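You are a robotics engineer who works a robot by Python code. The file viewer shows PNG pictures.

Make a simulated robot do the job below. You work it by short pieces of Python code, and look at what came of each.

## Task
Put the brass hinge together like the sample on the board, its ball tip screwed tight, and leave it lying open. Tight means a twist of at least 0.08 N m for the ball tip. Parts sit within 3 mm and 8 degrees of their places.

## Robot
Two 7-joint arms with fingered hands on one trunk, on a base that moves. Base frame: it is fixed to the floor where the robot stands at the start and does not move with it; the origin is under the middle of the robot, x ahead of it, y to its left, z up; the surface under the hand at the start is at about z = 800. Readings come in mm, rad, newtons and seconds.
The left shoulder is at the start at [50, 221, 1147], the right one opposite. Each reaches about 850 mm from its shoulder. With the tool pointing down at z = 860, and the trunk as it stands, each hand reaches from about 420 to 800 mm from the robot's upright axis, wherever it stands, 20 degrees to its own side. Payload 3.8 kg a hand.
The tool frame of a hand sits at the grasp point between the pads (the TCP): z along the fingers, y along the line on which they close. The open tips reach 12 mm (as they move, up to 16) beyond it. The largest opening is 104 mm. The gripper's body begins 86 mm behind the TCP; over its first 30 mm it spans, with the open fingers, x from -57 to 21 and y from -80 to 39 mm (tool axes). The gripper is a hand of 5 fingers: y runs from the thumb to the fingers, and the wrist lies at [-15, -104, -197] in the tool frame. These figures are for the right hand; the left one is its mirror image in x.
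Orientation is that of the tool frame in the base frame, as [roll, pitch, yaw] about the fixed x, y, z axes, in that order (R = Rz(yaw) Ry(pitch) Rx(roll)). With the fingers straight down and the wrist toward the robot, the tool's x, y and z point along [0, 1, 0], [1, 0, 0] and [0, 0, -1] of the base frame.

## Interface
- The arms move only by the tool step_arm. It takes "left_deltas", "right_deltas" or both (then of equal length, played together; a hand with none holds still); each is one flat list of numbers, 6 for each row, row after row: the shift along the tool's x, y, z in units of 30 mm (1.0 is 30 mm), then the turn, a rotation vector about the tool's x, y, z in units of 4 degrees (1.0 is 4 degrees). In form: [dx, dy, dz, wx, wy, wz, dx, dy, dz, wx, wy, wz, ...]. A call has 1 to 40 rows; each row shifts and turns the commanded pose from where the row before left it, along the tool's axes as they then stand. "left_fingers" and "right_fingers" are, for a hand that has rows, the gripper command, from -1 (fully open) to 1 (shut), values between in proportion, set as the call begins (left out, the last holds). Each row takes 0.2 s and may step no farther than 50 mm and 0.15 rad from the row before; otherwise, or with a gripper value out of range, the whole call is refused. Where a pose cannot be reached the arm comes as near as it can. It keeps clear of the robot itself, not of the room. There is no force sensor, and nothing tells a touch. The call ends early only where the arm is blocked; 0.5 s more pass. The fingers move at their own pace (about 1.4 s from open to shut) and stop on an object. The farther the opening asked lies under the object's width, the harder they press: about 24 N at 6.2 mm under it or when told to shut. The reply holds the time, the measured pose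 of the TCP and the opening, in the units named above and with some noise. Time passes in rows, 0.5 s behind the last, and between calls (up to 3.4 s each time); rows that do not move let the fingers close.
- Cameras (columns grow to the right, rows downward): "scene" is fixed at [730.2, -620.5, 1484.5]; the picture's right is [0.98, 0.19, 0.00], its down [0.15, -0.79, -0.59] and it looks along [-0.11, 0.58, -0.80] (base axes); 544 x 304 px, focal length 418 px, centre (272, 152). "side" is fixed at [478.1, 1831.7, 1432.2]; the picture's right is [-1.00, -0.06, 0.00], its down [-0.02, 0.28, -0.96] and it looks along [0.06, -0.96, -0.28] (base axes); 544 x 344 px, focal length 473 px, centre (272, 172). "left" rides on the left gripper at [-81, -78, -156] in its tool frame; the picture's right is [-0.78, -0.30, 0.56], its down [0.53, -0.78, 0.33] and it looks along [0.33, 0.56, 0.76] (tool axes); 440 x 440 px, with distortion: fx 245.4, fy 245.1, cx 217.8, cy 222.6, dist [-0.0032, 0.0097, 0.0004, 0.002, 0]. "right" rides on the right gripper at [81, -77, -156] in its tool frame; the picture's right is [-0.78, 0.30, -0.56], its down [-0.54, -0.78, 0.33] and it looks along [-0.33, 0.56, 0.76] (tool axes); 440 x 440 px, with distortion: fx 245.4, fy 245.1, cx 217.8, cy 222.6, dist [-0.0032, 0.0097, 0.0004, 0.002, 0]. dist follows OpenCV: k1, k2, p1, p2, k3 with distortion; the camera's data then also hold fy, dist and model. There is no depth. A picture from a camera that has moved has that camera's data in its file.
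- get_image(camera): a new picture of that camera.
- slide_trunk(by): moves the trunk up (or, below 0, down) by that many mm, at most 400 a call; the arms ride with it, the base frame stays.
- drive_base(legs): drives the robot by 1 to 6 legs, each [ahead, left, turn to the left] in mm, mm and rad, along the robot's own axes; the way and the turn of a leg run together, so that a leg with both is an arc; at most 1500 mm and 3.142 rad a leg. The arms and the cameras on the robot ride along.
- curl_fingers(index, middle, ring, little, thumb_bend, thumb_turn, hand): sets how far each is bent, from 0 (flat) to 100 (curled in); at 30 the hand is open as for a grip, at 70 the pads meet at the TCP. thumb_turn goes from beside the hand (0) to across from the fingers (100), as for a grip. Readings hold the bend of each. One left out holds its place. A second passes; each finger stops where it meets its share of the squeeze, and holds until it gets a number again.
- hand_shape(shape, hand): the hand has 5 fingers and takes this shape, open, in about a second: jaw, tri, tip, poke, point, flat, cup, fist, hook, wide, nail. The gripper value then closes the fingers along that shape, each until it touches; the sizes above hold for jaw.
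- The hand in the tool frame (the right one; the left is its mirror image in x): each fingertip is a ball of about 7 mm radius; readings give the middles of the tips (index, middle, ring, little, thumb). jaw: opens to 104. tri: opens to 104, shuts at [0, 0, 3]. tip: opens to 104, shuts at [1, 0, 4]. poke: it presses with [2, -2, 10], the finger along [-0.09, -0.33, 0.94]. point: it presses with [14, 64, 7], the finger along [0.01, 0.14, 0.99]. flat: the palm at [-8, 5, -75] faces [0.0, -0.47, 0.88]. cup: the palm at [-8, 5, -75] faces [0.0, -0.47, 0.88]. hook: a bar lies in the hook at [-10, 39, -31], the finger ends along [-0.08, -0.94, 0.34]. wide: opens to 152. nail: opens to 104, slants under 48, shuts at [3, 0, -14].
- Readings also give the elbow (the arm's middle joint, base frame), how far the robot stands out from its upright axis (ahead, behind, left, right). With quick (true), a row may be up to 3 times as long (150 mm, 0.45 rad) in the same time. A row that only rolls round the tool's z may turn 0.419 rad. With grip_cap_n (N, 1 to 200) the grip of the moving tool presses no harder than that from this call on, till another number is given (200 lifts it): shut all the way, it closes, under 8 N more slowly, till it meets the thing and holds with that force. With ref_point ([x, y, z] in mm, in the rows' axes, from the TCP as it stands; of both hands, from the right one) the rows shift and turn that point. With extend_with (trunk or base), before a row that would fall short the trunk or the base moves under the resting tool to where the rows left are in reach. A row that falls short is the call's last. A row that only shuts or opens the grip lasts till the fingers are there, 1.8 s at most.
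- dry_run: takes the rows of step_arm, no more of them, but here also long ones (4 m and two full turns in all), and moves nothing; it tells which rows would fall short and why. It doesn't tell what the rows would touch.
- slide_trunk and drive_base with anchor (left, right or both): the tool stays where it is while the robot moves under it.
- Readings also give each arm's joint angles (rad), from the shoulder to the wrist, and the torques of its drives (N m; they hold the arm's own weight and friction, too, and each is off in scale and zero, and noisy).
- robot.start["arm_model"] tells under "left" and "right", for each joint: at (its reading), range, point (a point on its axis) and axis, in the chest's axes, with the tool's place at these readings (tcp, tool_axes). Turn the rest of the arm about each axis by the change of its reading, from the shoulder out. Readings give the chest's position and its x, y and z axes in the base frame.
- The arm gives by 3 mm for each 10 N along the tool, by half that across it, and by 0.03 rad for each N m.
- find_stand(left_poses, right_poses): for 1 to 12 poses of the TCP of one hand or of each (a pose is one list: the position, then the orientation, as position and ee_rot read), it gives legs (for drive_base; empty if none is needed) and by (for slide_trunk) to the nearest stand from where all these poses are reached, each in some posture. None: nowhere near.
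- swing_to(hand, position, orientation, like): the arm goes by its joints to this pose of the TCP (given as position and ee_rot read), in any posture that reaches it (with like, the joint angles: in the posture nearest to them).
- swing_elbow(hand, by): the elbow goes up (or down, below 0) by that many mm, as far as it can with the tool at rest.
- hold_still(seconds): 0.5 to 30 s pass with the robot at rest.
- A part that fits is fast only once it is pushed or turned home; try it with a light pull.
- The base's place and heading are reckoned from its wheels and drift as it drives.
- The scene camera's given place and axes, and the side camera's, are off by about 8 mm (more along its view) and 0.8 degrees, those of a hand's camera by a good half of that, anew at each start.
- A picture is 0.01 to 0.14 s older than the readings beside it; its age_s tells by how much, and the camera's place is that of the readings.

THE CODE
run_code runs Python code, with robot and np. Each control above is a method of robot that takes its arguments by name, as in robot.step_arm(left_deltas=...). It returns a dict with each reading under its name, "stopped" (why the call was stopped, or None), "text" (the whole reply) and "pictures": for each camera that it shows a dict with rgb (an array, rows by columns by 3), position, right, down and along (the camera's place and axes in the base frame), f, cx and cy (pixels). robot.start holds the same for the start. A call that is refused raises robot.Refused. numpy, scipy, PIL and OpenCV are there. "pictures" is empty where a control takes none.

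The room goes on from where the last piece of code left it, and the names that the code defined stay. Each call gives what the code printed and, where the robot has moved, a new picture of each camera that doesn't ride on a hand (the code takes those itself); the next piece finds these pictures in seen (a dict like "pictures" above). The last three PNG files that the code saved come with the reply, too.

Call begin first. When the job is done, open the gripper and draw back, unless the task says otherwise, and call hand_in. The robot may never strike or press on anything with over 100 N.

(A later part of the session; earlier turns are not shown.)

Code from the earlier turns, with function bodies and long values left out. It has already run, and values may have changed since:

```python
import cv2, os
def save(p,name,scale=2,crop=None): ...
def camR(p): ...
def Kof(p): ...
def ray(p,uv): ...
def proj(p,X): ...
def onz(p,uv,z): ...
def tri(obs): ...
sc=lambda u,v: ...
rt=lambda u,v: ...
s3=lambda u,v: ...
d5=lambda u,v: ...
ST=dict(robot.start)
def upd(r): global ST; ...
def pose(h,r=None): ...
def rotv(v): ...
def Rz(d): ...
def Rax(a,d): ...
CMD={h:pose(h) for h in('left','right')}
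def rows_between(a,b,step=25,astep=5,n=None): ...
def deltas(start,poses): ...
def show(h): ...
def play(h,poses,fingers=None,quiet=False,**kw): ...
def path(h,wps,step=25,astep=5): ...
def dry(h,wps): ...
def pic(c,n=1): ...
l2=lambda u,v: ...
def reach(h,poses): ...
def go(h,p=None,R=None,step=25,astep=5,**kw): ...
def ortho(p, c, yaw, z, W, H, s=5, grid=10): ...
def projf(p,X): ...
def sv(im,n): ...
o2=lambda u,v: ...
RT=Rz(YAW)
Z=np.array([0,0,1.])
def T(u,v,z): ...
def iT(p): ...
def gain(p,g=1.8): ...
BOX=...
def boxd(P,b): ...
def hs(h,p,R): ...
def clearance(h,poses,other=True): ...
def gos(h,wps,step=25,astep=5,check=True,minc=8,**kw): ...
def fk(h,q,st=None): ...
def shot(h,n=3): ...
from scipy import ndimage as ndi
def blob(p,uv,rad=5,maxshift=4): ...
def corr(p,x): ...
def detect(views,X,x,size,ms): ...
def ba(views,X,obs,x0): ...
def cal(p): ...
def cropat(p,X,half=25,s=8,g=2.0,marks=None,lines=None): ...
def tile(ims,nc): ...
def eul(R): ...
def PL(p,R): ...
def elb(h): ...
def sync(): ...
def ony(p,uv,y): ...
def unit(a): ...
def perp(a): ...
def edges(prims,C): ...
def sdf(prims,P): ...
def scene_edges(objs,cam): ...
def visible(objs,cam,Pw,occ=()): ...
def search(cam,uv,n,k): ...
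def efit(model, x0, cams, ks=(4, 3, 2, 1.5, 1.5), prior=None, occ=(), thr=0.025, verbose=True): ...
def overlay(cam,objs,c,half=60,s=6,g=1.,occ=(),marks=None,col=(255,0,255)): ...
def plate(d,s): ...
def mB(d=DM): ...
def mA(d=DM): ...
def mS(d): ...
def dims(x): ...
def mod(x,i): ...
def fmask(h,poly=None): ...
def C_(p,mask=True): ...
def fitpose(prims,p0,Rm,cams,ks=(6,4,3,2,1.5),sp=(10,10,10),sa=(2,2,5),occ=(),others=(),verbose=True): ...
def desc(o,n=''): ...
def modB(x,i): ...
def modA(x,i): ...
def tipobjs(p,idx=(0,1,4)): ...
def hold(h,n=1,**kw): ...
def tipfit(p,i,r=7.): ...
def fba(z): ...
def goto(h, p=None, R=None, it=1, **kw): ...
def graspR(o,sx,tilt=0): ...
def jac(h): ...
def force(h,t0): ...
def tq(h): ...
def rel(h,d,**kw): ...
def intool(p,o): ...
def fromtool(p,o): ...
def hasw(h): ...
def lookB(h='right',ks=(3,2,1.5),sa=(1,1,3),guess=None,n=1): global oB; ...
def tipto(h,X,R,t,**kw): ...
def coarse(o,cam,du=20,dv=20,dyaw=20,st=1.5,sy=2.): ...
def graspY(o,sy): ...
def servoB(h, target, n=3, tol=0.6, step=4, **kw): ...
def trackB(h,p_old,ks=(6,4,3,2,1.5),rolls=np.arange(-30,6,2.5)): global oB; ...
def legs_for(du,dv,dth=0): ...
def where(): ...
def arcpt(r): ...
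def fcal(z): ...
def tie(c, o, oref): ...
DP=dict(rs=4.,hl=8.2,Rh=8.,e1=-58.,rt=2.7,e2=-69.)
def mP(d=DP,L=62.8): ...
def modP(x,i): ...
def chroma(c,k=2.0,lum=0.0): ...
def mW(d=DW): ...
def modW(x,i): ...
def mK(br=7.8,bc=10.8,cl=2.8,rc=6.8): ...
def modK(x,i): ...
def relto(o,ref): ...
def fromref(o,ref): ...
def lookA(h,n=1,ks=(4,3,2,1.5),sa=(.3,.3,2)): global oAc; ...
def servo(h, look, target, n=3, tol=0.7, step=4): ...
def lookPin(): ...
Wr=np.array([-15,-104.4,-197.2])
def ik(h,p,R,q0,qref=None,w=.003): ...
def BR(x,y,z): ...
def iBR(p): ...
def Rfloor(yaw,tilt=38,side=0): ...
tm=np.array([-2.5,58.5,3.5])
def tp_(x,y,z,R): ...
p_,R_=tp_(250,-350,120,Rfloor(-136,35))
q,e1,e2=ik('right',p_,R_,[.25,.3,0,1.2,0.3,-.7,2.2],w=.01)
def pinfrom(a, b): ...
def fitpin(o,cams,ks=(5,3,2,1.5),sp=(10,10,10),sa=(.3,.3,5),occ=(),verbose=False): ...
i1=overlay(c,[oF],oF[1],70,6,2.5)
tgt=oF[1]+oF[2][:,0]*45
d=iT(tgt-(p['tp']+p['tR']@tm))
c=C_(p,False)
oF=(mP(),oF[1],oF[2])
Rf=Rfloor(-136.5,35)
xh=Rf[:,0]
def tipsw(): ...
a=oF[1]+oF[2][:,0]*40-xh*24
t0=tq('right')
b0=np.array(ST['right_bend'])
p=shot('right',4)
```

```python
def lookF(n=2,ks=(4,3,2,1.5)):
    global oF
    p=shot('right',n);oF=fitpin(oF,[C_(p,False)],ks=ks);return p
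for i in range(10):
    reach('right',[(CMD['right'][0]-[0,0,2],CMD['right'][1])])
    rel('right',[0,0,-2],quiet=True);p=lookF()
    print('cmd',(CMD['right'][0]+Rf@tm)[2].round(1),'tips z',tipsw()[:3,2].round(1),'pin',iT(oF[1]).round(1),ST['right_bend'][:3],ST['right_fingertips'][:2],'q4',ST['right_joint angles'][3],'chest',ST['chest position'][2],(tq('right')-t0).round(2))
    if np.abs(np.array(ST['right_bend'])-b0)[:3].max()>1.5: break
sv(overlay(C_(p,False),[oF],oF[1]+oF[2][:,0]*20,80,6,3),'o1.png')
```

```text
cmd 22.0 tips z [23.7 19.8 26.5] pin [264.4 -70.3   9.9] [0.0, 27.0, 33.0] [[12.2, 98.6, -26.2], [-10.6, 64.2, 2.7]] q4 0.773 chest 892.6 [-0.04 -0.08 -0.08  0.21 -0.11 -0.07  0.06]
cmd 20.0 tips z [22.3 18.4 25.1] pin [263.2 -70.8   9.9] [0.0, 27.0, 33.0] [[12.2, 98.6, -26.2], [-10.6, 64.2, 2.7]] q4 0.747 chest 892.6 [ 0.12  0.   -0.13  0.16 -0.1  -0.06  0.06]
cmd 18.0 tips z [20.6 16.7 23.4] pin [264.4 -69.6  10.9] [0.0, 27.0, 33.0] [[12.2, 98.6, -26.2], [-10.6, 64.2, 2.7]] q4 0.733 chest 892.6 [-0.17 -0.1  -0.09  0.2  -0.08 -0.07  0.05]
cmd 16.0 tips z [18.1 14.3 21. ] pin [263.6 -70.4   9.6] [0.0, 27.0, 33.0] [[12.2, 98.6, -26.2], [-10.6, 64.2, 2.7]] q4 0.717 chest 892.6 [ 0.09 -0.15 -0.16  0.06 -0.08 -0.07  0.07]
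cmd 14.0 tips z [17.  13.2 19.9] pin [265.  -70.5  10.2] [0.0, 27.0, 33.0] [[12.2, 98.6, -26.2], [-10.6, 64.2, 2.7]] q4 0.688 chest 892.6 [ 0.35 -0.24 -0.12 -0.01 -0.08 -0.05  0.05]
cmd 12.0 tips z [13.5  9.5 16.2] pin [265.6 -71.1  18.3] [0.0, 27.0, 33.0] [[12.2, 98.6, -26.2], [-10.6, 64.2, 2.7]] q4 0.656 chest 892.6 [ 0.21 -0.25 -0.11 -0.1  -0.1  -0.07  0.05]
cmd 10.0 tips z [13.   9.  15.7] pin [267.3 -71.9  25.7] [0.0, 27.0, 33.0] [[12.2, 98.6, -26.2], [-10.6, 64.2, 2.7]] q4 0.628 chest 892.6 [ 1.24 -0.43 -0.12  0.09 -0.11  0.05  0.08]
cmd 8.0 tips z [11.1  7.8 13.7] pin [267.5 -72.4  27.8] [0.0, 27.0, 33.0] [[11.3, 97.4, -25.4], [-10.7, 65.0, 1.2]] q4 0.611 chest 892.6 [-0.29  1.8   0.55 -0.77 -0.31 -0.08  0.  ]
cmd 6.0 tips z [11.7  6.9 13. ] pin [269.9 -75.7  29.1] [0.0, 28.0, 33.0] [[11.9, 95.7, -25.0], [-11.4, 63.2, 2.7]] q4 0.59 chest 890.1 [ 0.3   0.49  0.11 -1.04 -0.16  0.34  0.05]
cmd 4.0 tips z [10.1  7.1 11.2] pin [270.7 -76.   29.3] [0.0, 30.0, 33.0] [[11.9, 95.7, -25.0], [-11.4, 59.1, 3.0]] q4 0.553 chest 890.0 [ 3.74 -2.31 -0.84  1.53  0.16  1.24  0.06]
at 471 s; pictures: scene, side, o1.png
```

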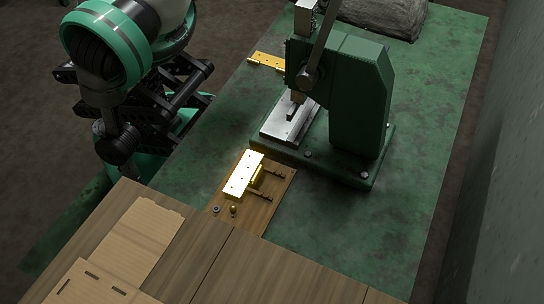

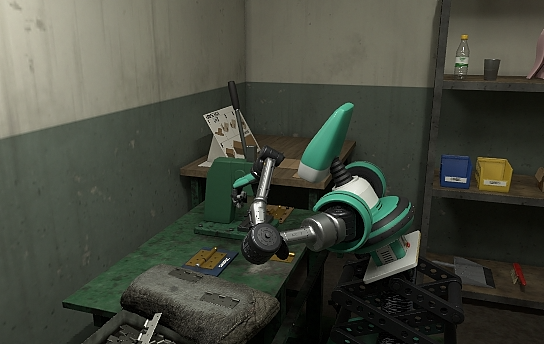

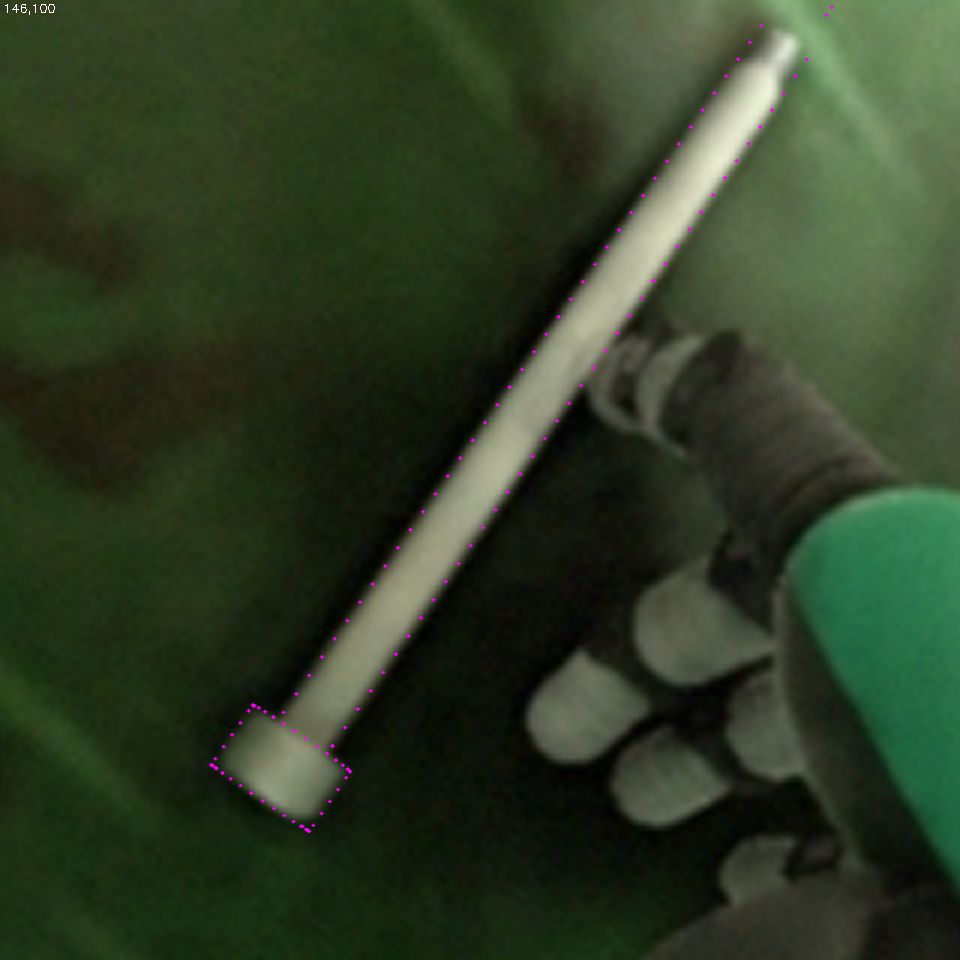

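```python
rel('right',[0,0,26],step=5)
upd(robot.curl_fingers(index=0,middle=31,ring=40,little=55,hand='right'));print(ST['right_bend'],ST['right_fingertips'])
oF=pinfrom(T(313.5,-24,10.2),T(214,-117.5,5.7))
def lookF(n=2,ks=(4,3,2,1.5),z=8.):
    global oF
    p=shot('right',n);oF=fitpin((oF[0],oF[1]*[1,1,0]+[0,0,z],oF[2]),[C_(p,False)],ks=ks,sp=(5,5,.02));return p
p=lookF(4,(6,4,3,2,1.5));desc(oF)
c=C_(p,False);print('leg',[iT(onz(c,l2(*uv),0)).round() for uv in [(120,298)]])
def tipsin(o): return ((tipsw()-o[1])@o[2]).round(1)
yawp=np.degrees(np.arctan2(*iT(oF[2][:,0])[[1,0]]))
Rf=Rfloor(yawp-180+5.5,35);yh=unit(Rf[:,1]*[1,1,0]);Rf=Rax(yh,-4)@Rf
print('top lean',iT(Rf@(Wr-tm))@iT(Rf[:,0]*[1,1,0]))
tmid=np.array(ST['right_fingertips'][1])
tgt=oF[1]+oF[2]@[47,13.5,0];tgt[2]=27
print(iT(oF[2][:,1]),iT(Rf[:,0]))
print(clearance('right',[(tgt-Rf@tmid,Rf)]),((tgt+Rf@(np.array(ST['right_fingertips'])-tmid).T).T if False else ((tgt+(np.array(ST['right_fingertips'])-tmid)@Rf.T-oF[1])@oF[2]).round(1)))
sv(overlay(c,[oF],oF[1]+oF[2][:,0]*20,90,5,3),'o1.png')
```

```text
right pos [304.6 -76.1  66.9] err [0.488 0.295 0.479] aerr [ 0.066  0.119 -0.036] w 143.2 q [ 0.188  0.176 -0.101  0.852  0.222 -0.525  2.335] t 472.9
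[0.0, 31.0, 40.0, 49.0, 35.0, 97.0] [[11.9, 95.7, -25.0], [-11.3, 58.2, 3.5], [-28.1, 47.5, -0.4], [-44.5, 36.3, -11.8], [-0.2, -60.3, 1.0]]
 p [267.49 -72.69   8.  ] yaw 40.54 pitch 1.88 roll 0.09
leg [array([ 412., -105.,    0.])]
top lean 5.502980161199866
[-0.65   0.76   0.002] [ 0.718 -0.692 -0.07 ]
(np.float64(-18.5), 'leg', 'sphere', 1, 'row', 0) [[  3.  -14.1  19.1]
 [ 47.6  13.5  17.4]
 [ 52.9  30.2  27.7]
 [ 57.5  45.6  44.3]
 [146.5   6.9  83.3]]
at 475 s; pictures: scene, side, o1.png
```

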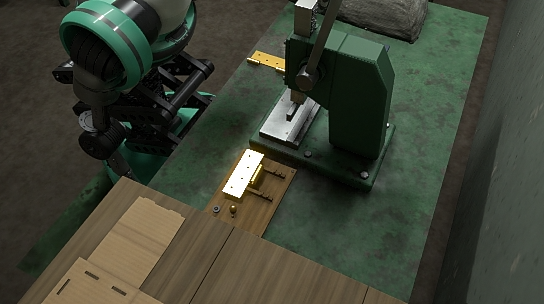

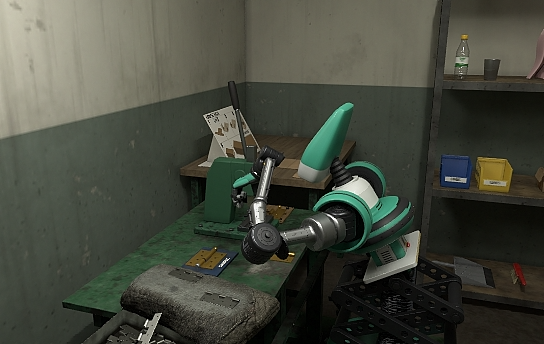

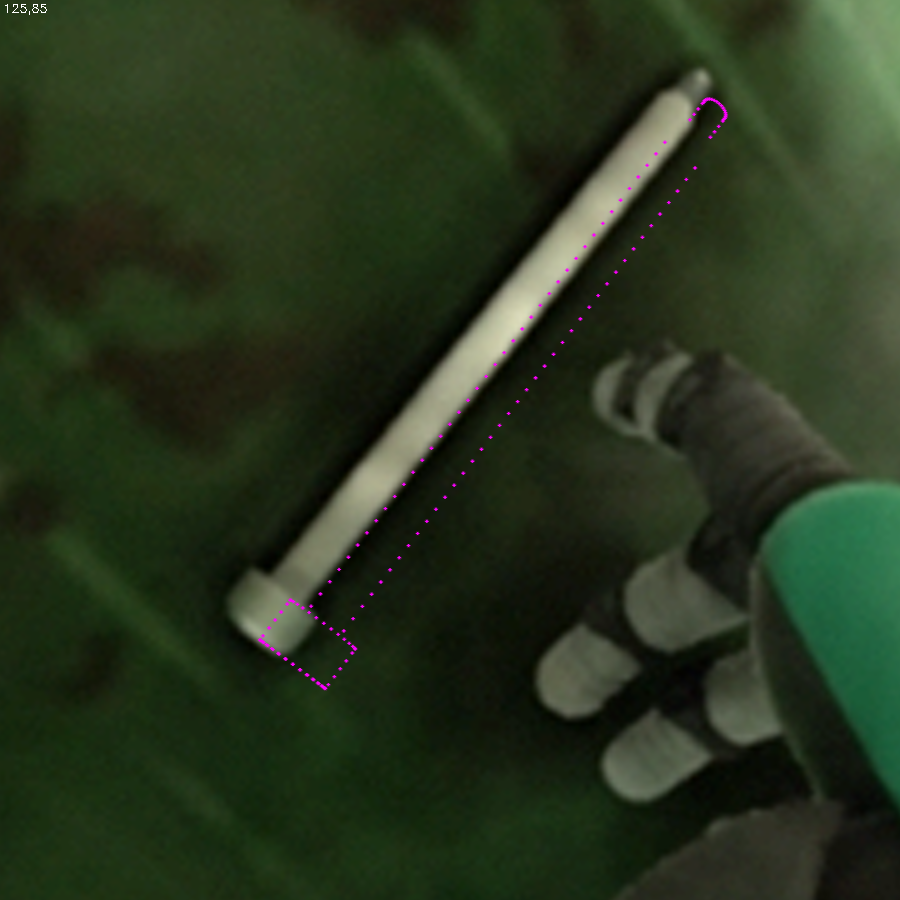

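```python
def findpin(p,guess,zh=10.2,zt=5.7):
    c=C_(p,False);g=c['rgb'].astype(float);L=g.mean(2);grey=(g[...,0]/(g[...,1]+1)>.8)&(g[...,2]/(g[...,1]+1)>.55)
    uv=projf(c,guess[1]+np.outer([-68,72],guess[2][:,0]));m=np.zeros(L.shape,np.uint8);cv2.line(m,tuple(int(a) for a in uv[0]),tuple(int(a) for a in uv[1]),1,50)
    bw=(L>np.percentile(L[m>0],50)*1.0+.3*(np.percentile(L[m>0],97)-np.percentile(L[m>0],50)))&grey&(m>0)
    lab,n=ndi.label(bw);best=None
    for k in range(1,n+1):
        yy,xx=np.nonzero(lab==k)
        if len(xx)<60: continue
        Pn=np.stack([xx,yy],1).astype(float);mu=Pn.mean(0);d=np.linalg.svd(Pn-mu,full_matrices=False)[2][0];s=(Pn-mu)@d
        if best is None or np.ptp(s)>best[0]: best=(np.ptp(s),mu,d,s)
    _,mu,d,s=best
    if d@(uv[1]-uv[0])<0: d,s=-d,-s
    a,b=onz(c,mu+d*s.max(),zh),onz(c,mu+d*s.min(),zt);x=unit(a-b)
    return pinfrom(a-x*4.8,a-x*141)
oF=findpin(p,oF);desc(oF);oF=fitpin(oF,[C_(p,False)],ks=(2,1.5,1.2),sp=(3,3,.02));desc(oF)
save(gain(p,4),'r.png',2);sv(overlay(c,[oF],oF[1]+oF[2][:,0]*20,90,5,3),'o1.png')
```

```text
p [272.99 -78.33   7.96] yaw 39.10 pitch 1.77 roll 0.00
 p [272.19 -78.44   7.96] yaw 38.88 pitch 1.79 roll 0.01
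at 475 s; pictures: r.png, o1.png
```

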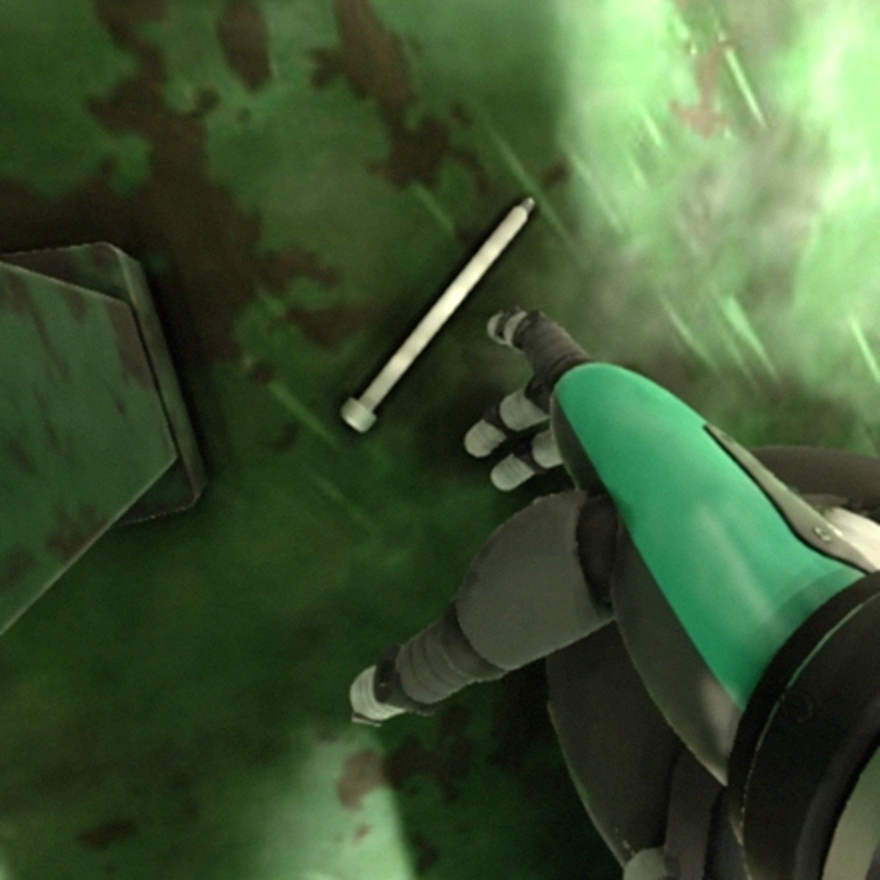

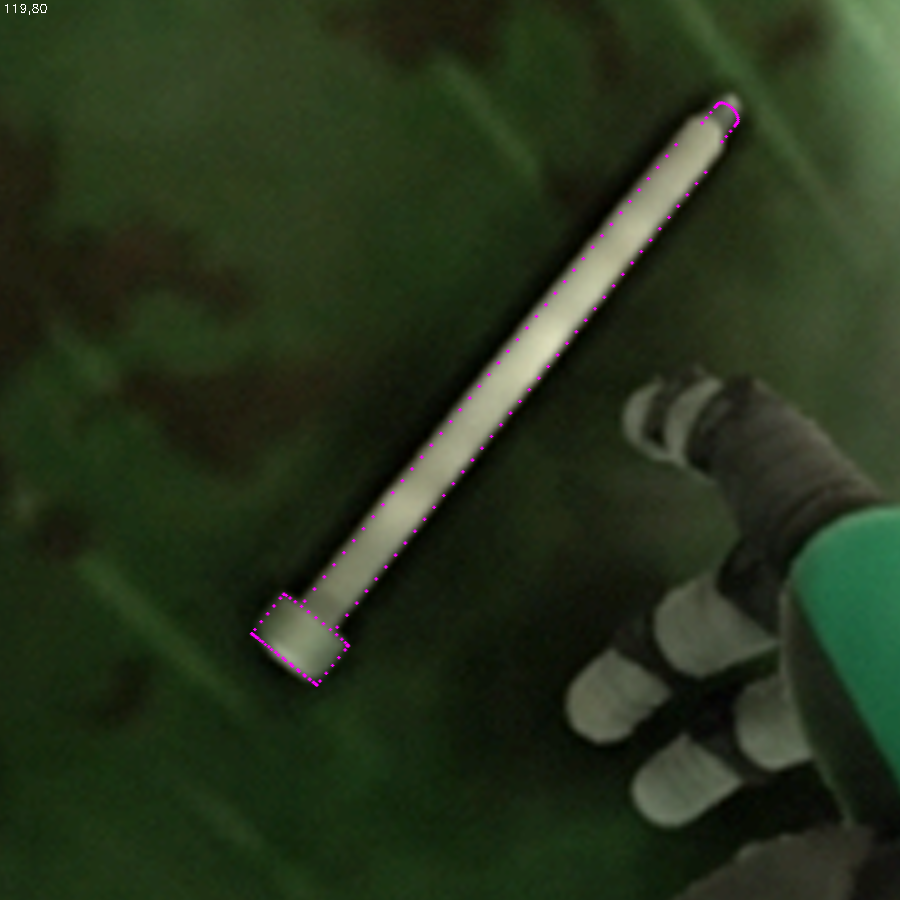

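```python
c=C_(p,False);print('foot',[iT(onz(c,l2(*uv),0)).round() for uv in [(138,262),(207,487)]],'leg at z20',[iT(onz(c,l2(*uv),20)).round() for uv in [(130,303),(177,457)]])
def plan_straddle(z,lean=7):
    yawp=np.degrees(np.arctan2(*iT(oF[2][:,0])[[1,0]]))
    R=Rfloor(yawp-180+5.5,35);R=Rax(unit(R[:,1]*[1,1,0]),lean)@R
    tgt=oF[1]+oF[2]@[47,13.5,0];tgt[2]=z
    return tgt-R@tmid,R
BOX['leg']=([400,-112,0],[450,-30,660])
for lean in (0,4,7):
    a,R=plan_straddle(8.5,lean);print(lean,clearance('right',[(a,R)]),iT(a+R@[81,-77,-156]).round(),((a+np.array(ST['right_fingertips'])@R.T-oF[1])@oF[2]).round(1).tolist(),iBR(a+R@tm).round())
p=shot('right',3);o2=findpin(p,oF);desc(o2)
```

```text
foot [array([ 401., -118.,    0.]), array([400., -16.,   0.])] leg at z20 [array([ 404., -100.,   20.]), array([404., -36.,  20.])]
0 (np.float64(-8.6), 'leg', 'sphere', 1, 'row', 0) [379. -91. 217.] [[2.4, -14.1, 2.3], [47.0, 13.5, -0.9], [52.1, 30.8, 8.2], [56.6, 47.3, 23.8], [145.4, 11.6, 66.0]] [ 237. -332.    8.]
4 (np.float64(1.7), 'leg', 'sphere', 1, 'row', 0) [368. -80. 223.] [[2.5, -13.9, 3.9], [47.0, 13.5, -0.9], [52.1, 31.5, 7.1], [56.3, 49.0, 21.5], [144.9, 16.5, 66.7]] [ 237. -332.    9.]
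7 (np.float64(9.6), 'leg', 'sphere', 1, 'row', 0) [360. -72. 226.] [[2.5, -13.7, 5.1], [47.0, 13.5, -0.9], [52.0, 31.9, 6.1], [56.2, 50.1, 19.6], [144.6, 20.2, 66.9]] [ 237. -332.    9.]
 p [273.01 -78.37   7.96] yaw 39.09 pitch 1.77 roll 0.00
at 475 s; pictures: scene, side
```

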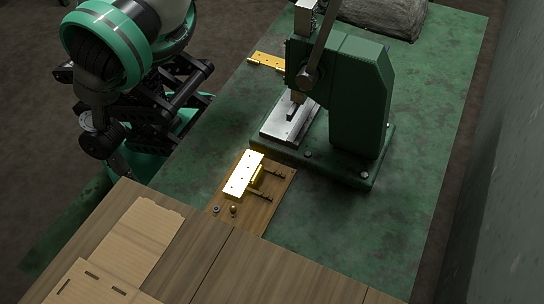

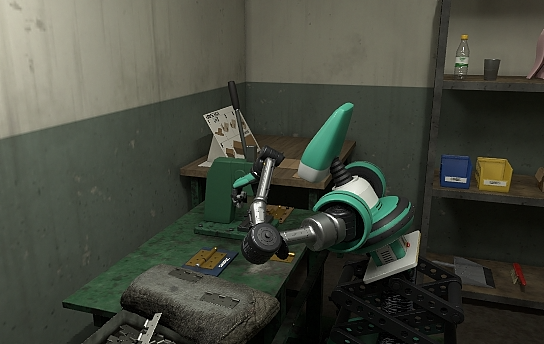

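```python
def lookF(n=2):
    global oF
    p=shot('right',n);oF=fitpin(oF,[C_(p,False)],ks=(3,2,1.5),sp=(4,3,.02));desc(oF,'  pin');print('  tips in pin',tipsin(oF)[:2].tolist(),'z',tipsw()[:2,2].round(1),ST['right_bend'][:3]);return p
a,Rf=plan_straddle(24,4);go('right',a,Rf,step=5,astep=2,minc=0);p=lookF()
for i in range(2):
    e=np.array([47,13.5,0])-tipsin(oF)[1];e[2]=0
    if abs(e[1])<.8: break
    go('right',CMD['right'][0]+oF[2]@e*[1,1,0],None,check=False,quiet=True);p=lookF()
rel('right',[0,0,13-tipsw()[1,2]],step=3);p=lookF()
sv(overlay(C_(p,False),[oF],oF[1]+oF[2][:,0]*20,80,6,3),'o1.png')
```

```text
right pos [ 324.5 -101.5   62.1] err [ 0.319 -1.436  1.151] aerr [0.183 0.121 0.168] w 143.4 q [ 0.262  0.171 -0.084  0.756  0.152 -0.457  2.353] t 477.1
  pin p [274.28 -79.07   7.96] yaw 39.29 pitch 1.78 roll -0.01
  tips in pin [[1.6, -13.5, 20.5], [46.3, 13.7, 15.7]] z [28.5 25.1] [0.0, 31.0, 40.0]
right pos [ 323.9 -101.2   49.5] err [-0.281 -1.136  0.648] aerr [0.183 0.121 0.168] w 143.4 q [ 0.346  0.161 -0.093  0.593  0.176 -0.379  2.32 ] t 478.9
  pin p [273.55 -79.83   7.96] yaw 39.18 pitch 1.74 roll -0.00
  tips in pin [[1.4, -12.7, 8.0], [46.0, 14.6, 3.2]] z [16.  12.6] [0.0, 31.0, 40.0]
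at 479 s; pictures: scene, side, o1.png
```

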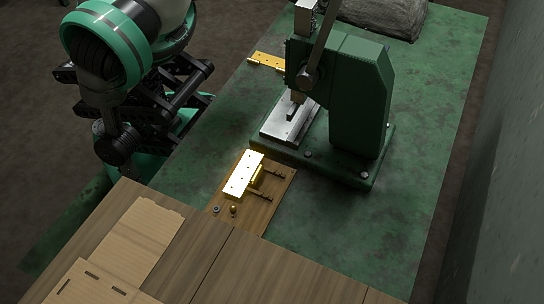

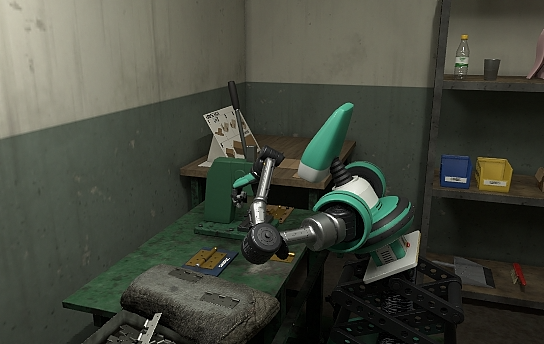

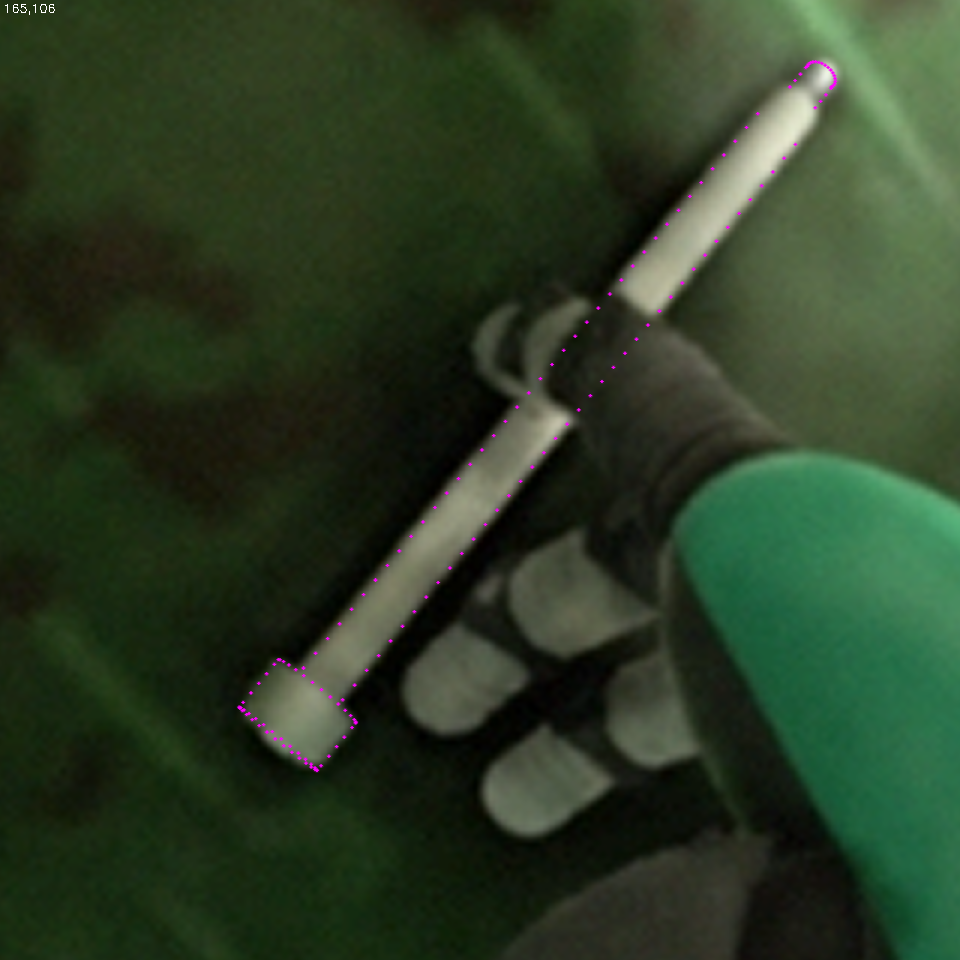

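```python
tm0=np.array(ST['right_fingertips'][1])
for i in range(5):
    rel('right',[0,0,-1.5],quiet=True);t=np.array(ST['right_fingertips'][1]);print((CMD['right'][0]+Rf@tmid)[2].round(1),tipsw()[:2,2].round(1),ST['right_fingertips'][:2],ST['right_bend'][:3],tq('right'))
    if np.linalg.norm(t-tm0)>.8 or (CMD['right'][0]+Rf@tmid)[2]<7: break
ims=[]
for b in (10,20,28):
    upd(robot.curl_fingers(index=b,hand='right'));p=lookF();print(ST['right_fingertips'][:2]);ims.append(overlay(C_(p,False),[],p['tp']+p['tR']@tm,60,5,3))
sv(tile(ims,3),'m.png')
```

```text
10.4 [14.  10.6] [[11.9, 95.7, -25.0], [-11.3, 58.2, 3.5]] [0.0, 31.0, 40.0] [ 0.52  1.55  0.38  1.61 -0.04  0.   -0.04]
8.9 [12.5  9.1] [[11.9, 95.7, -25.0], [-11.3, 58.2, 3.5]] [0.0, 31.0, 40.0] [ 0.84  1.48  0.4   1.34 -0.04 -0.01 -0.05]
7.4 [10.4  7. ] [[11.9, 95.7, -25.0], [-11.3, 58.2, 3.5]] [0.0, 31.0, 40.0] [ 0.3   1.5   0.45  1.54 -0.12 -0.1  -0.02]
5.9 [10.2  6.6] [[11.9, 95.7, -25.0], [-11.5, 57.2, 4.3]] [0.0, 32.0, 40.0] [ 1.21  0.84  0.44  1.36 -0.05 -0.12  0.01]
  pin p [271.28 -79.41   7.96] yaw 38.44 pitch 1.76 roll 0.02
  tips in pin [[17.8, -12.2, -2.1], [48.0, 12.4, -1.7]] z [6.4 7.8] [9.0, 31.0, 40.0]
[[9.9, 86.1, -13.2], [-11.3, 57.7, 3.0]]
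  pin p [272.06 -78.49   7.96] yaw 38.75 pitch 1.76 roll 0.01
  tips in pin [[26.0, -8.0, -1.4], [47.6, 12.9, -0.5]] z [7.3 8.9] [15.0, 31.0, 40.0]
[[8.1, 79.1, -7.9], [-10.5, 58.2, 3.1]]
  pin p [272.3  -77.48   7.96] yaw 38.38 pitch 1.75 roll 0.02
  tips in pin [[39.6, -7.2, -0.4], [45.1, 12.5, -2.9]] z [8.8 6.5] [27.0, 31.0, 40.0]
[[8.0, 63.7, -0.2], [-11.1, 58.0, 5.0]]
at 487 s; pictures: scene, side, m.png
```

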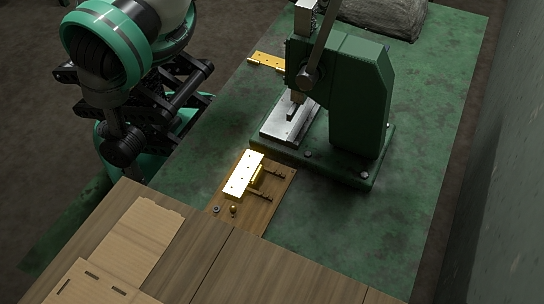

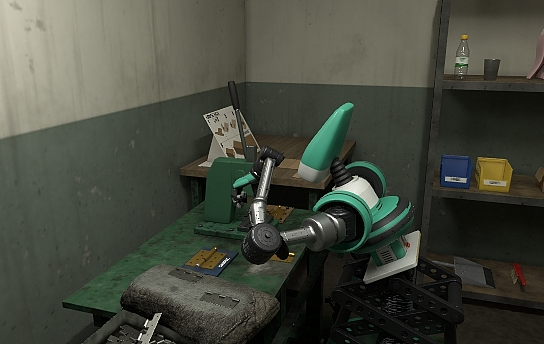

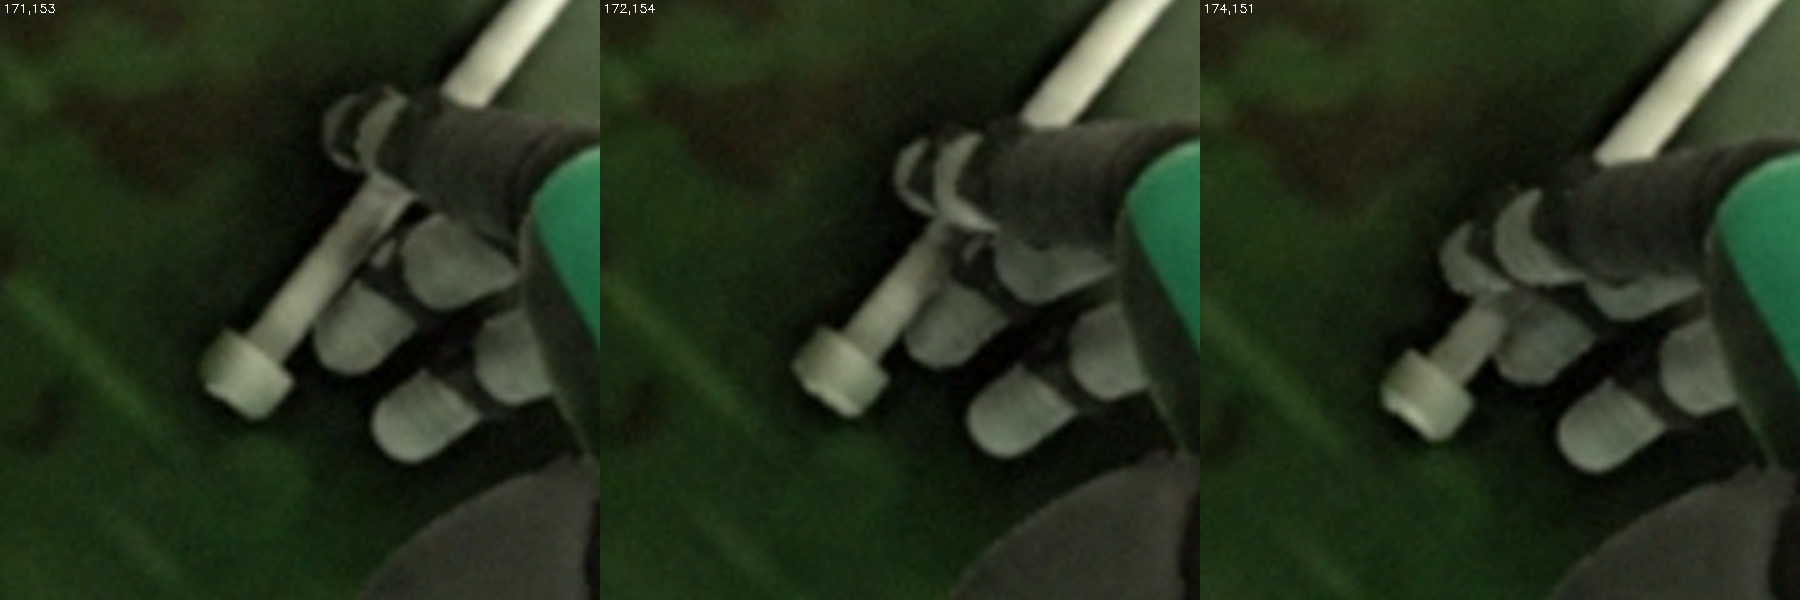

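```python
upd(robot.curl_fingers(index=31,hand='right'));p0_=shot('right',2);print(ST['right_fingertips'][:2],tipsw()[:2,2])
rel('right',[0,0,14],step=3);p1_=shot('right',2);print(ST['right_fingertips'][:2],tipsw()[:2,2])
sv(tile([overlay(C_(p,False),[],p['tp']+p['tR']@[0,75,-8],80,5,3) for p in (p0_,p1_)],2),'m.png')
```

```text
[[8.8, 59.9, 2.2], [-10.6, 57.3, 3.6]] [8.869 7.942]
right pos [ 323.6 -101.5   58.1] err [-0.581 -1.436  1.248] aerr [0.126 0.221 0.103] w 101.4 q [ 0.284  0.166 -0.077  0.714  0.155 -0.438  2.337] t 490.1
[[4.9, 56.9, 3.2], [-11.4, 57.3, 3.8]] [23.106 21.296]
at 491 s; pictures: scene, side, m.png
```

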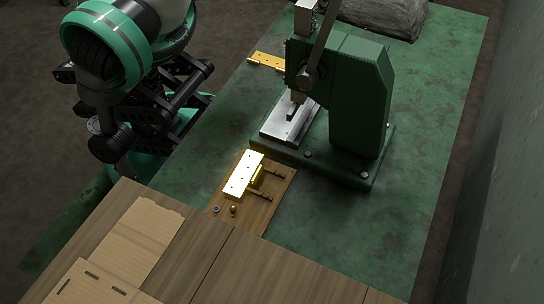

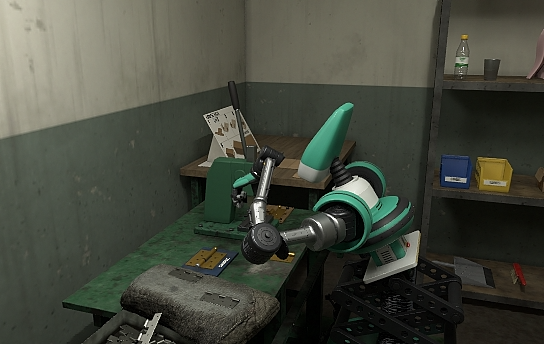

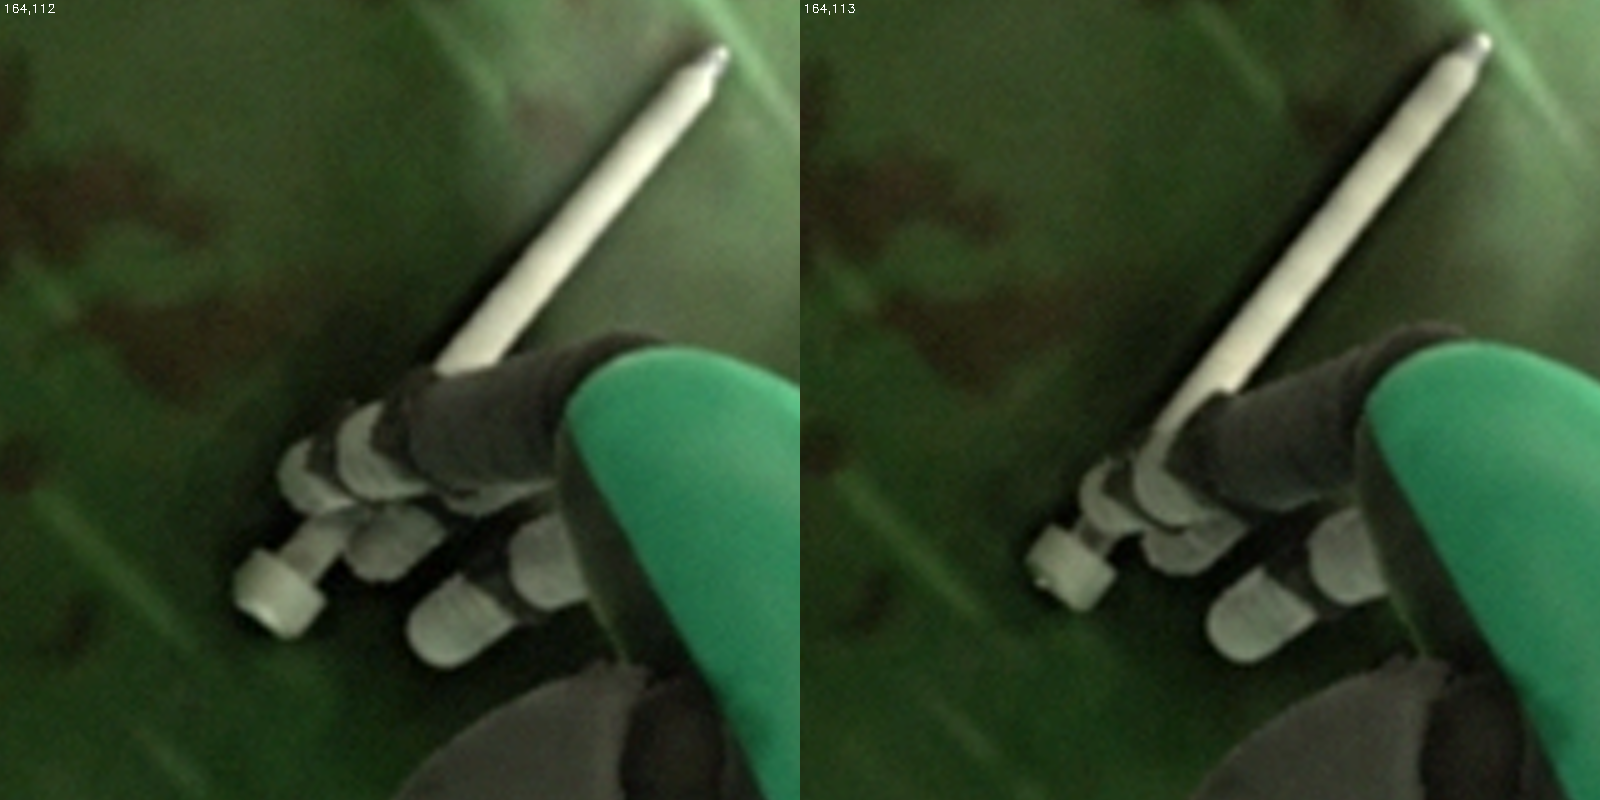

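```python
def curl(h='right',**kw):
    upd(robot.curl_fingers(hand=h,**kw))
    for i in range(2):
        if all(abs(ST[h+'_bend'][['index','middle','ring','little','thumb_bend','thumb_turn'].index(k)]-v)<2.5 for k,v in kw.items()): break
        upd(robot.hold_still(seconds=.5))
def lookF(n=2,find=False,z=7.):
    global oF
    p=shot('right',n)
    if find: oF=findpin(p,oF,z+2.2,z-2.3)
    oF=fitpin((oF[0],oF[1]*[1,1,0]+[0,0,z],oF[2]),[C_(p,False)],ks=(3,2,1.5),sp=(4,3,.02));desc(oF,'  pin');print('  tips in pin',tipsin(oF)[:3].tolist(),'z',tipsw()[:3,2].round(1),ST['right_bend'][:3]);return p
def straddle(lean,a=47):
    global Rf,tmid
    tmid=np.array([-11,57.5,3.6])
    t,Rf=plan_straddle(22,lean);t=t+oF[2][:,0]*(a-47)*[1,1,0];go('right',t,Rf,step=5,astep=2,minc=0,quiet=True);p=lookF()
    for i in range(2):
        e=np.array([a,13.5,0])-tipsin(oF)[1];e[2]=0
        if abs(e[1])<1: break
        go('right',CMD['right'][0]+oF[2]@e*[1,1,0],None,check=False,quiet=True);p=lookF()
    rel('right',[0,0,8-tipsw()[1,2]],step=3,quiet=True);return lookF()
rel('right',[0,0,4],quiet=True);curl(index=0);p=lookF(find=True)
p=straddle(4)
curl(index=15);curl(index=28);p=lookF();i1=overlay(C_(p,False),[oF],p['tp']+p['tR']@[0,75,-8],80,5,3)
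rel('right',[-36,20,0],step=3);p=lookF(find=True)
sv(tile([i1,overlay(C_(p,False),[oF],p['tp']+p['tR']@[0,75,-8],80,5,3)],2),'m.png')
```

```text
pin p [ 215.09 -123.01    7.  ] yaw 40.16 pitch 3.36 roll -0.02
  tips in pin [[97.1, -15.7, 12.3], [122.1, 7.5, 12.0], [126.9, 25.1, 19.6]] z [25.  26.1 34. ] [13.0, 31.0, 40.0]
  pin p [ 214.79 -122.27    7.  ] yaw 39.68 pitch 3.36 roll 0.01
  tips in pin [[2.6, -14.8, 18.5], [47.9, 13.1, 13.6], [52.2, 30.8, 21.3]] z [25.6 23.4 31.3] [0.0, 31.0, 40.0]
  pin p [ 216.3  -123.63    7.  ] yaw 40.80 pitch 3.36 roll -0.05
  tips in pin [[-0.1, -13.2, 2.1], [46.2, 13.4, -2.7], [50.4, 31.5, 4.9]] z [ 9.1  7.  14.8] [0.0, 31.0, 40.0]
  pin p [ 215.81 -123.69    7.  ] yaw 41.21 pitch 3.36 roll -0.08
  tips in pin [[46.9, -1.2, 1.3], [50.5, 15.5, 0.2], [51.2, 29.8, 6.8]] z [11.1 10.2 16.8] [31.0, 34.0, 40.0]
right pos [225.  -99.2  44.5] err [-1.116 -1.195  1.294] aerr [-0.046  0.057 -0.31 ] w 113.2 q [ 0.223  0.215 -0.152  0.531  0.415 -0.19   2.149] t 507.7
  pin p [ 202.13 -199.04    7.  ] yaw 96.16 pitch 19.14 roll -0.33
  tips in pin [[116.0, -24.6, -38.9], [133.2, -19.4, -47.0], [146.8, -13.3, -42.4]] z [ 8.4  6.4 15.2] [31.0, 34.0, 40.0]
at 508 s; pictures: scene, side, m.png
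```

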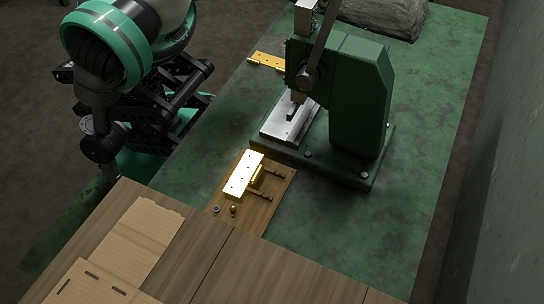

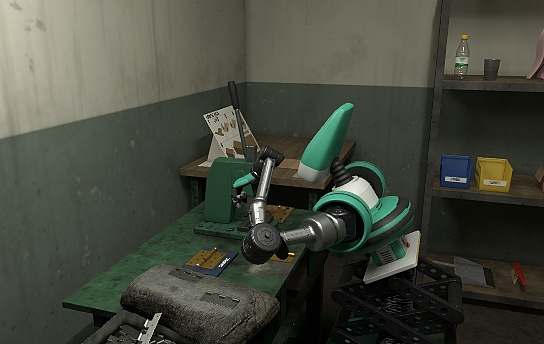

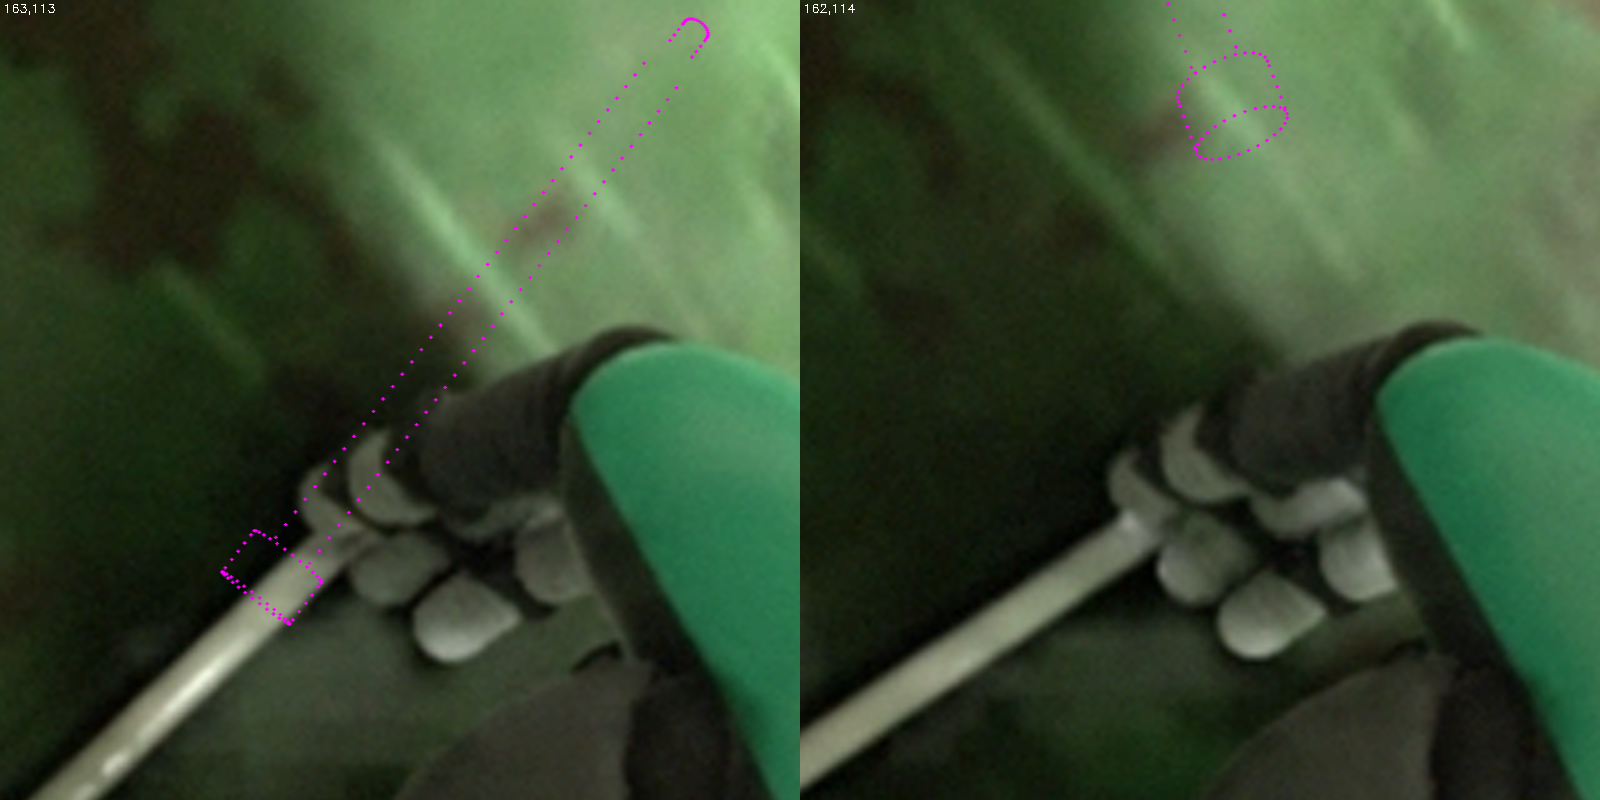

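```python
curl(index=20)
rel('right',[0,0,25],step=3);curl(index=31,middle=31)
go('right',*tp_(225,-325,60,Rfloor(-136,35)),step=8,minc=0)
p=shot('right',4);save(gain(p,3),'r.png',2);where()
```

```text
right pos [227.1 -99.7  68.9] err [ 0.984 -1.695  0.694] aerr [ 0.052  0.115 -0.195] w 116.4 q [ 0.047  0.227 -0.075  0.85   0.265 -0.335  2.267] t 513.1
right pos [316.5 -96.   98.1] err [ 0.591 -2.944  1.679] aerr [-0.042 -0.398 -0.134] w 97.9 q [ 0.093  0.201 -0.037  1.082  0.239 -0.66   2.297] t 517.2
base [ 73. 289.] heading rel -0.641747807071475 L [566. 441. 867.] R [330. -11.  98.]
at 518 s; pictures: scene, side, r.png
```

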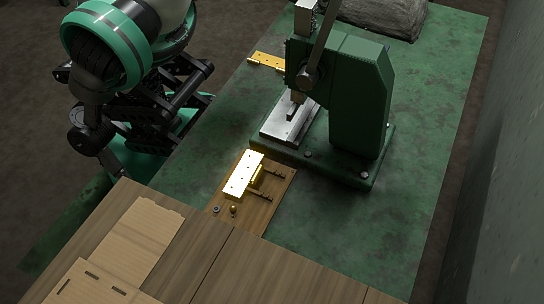

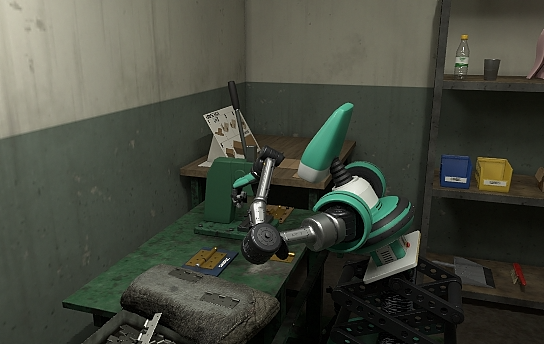

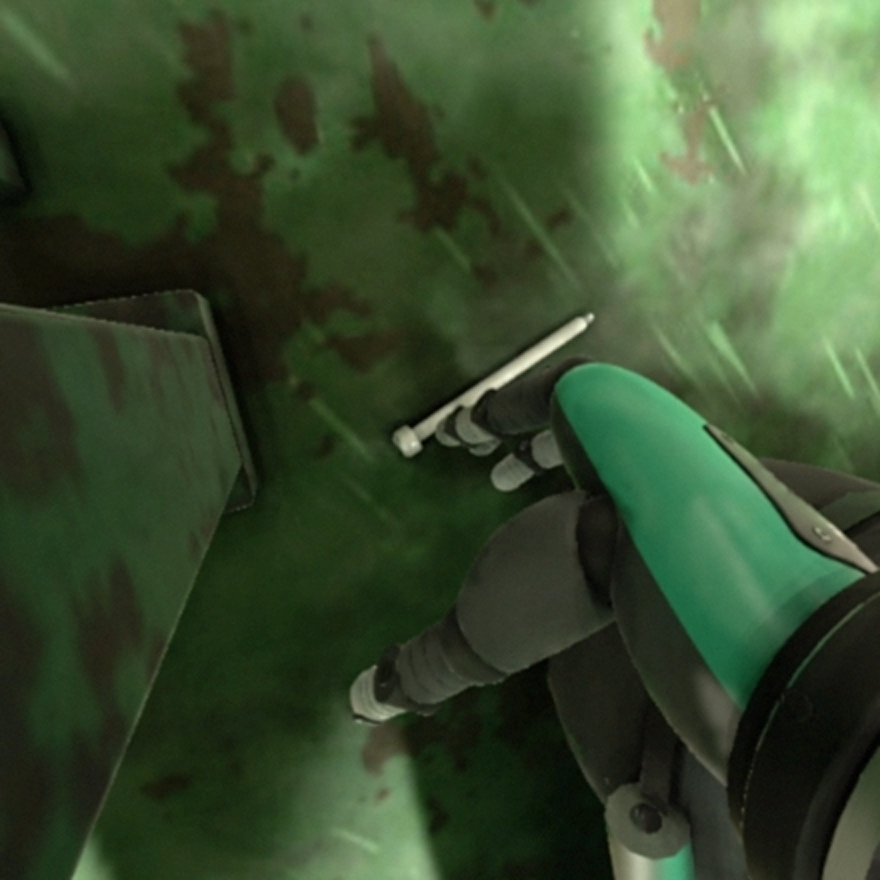

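```python
c=C_(p,False);oF=pinfrom(onz(c,l2(407,441),8.9),onz(c,l2(594,315),4.4));desc(oF)
p=lookF(z=6.7)
curl(thumb_bend=62,ring=42,little=55)
tgt=oF[1]+oF[2]@[47,3,0];d=iT(tgt-BR(216,-318,0));print(d)
upd(robot.drive_base(legs=[legs_for(d[0],d[1])]));sync();where()
p=lookF(z=6.7);sv(overlay(C_(p,False),[oF],oF[1],80,5,3),'o1.png')
curl(index=0,middle=30)
for z in (22,6): a,R=plan_straddle(z,-2.5);print(clearance('right',[(a,R)]),iT(a+R@ST['right_fingertips'][4]));dry('right',[(a,R)])
```

```text
p [249.12 -52.26   6.6 ] yaw 21.32 pitch 1.84 roll 0.00
  pin p [252.65 -51.71   6.7 ] yaw 21.25 pitch 1.76 roll 0.00
  tips in pin [[53.8, -10.7, 55.2], [43.6, 2.8, 52.7], [42.6, 21.5, 62.3]] z [63.5 60.8 70.3] [33.0, 31.0, 40.0]
[ 9.807 -0.776  8.145]
base [ 83. 288.] heading rel -0.24067735047989913 L [575. 440. 866.] R [340. -11.  97.]
  pin p [253.36 -52.69   6.7 ] yaw 21.30 pitch 1.70 roll 0.00
  tips in pin [[60.6, -13.3, 53.3], [52.1, 0.8, 51.4], [53.7, 20.3, 63.1]] z [61.8 59.7 71.4] [33.0, 31.0, 42.0]
(np.float64(15.6), 'leg', 'sphere', 1, 'row', 0) [356.526 -12.005  65.856]
every row is in reach
right fingertips at the last pose, as now bent (base frame): [[262.0, -123.0, 18.0], [275.0, -98.0, 21.0], [282.0, -80.0, 34.0], [284.0, -66.0, 53.0], [341.0, -104.0, 66.0]]
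(np.float64(15.6), 'leg', 'sphere', 1, 'row', 0) [356.526 -12.005  49.856]
every row is in reach
right fingertips at the last pose, as now bent (base frame): [[262.0, -123.0, 3.0], [275.0, -98.0, 5.0], [282.0, -80.0, 18.0], [284.0, -66.0, 37.0], [341.0, -104.0, 50.0]]
at 524 s; pictures: scene, side, o1.png
```

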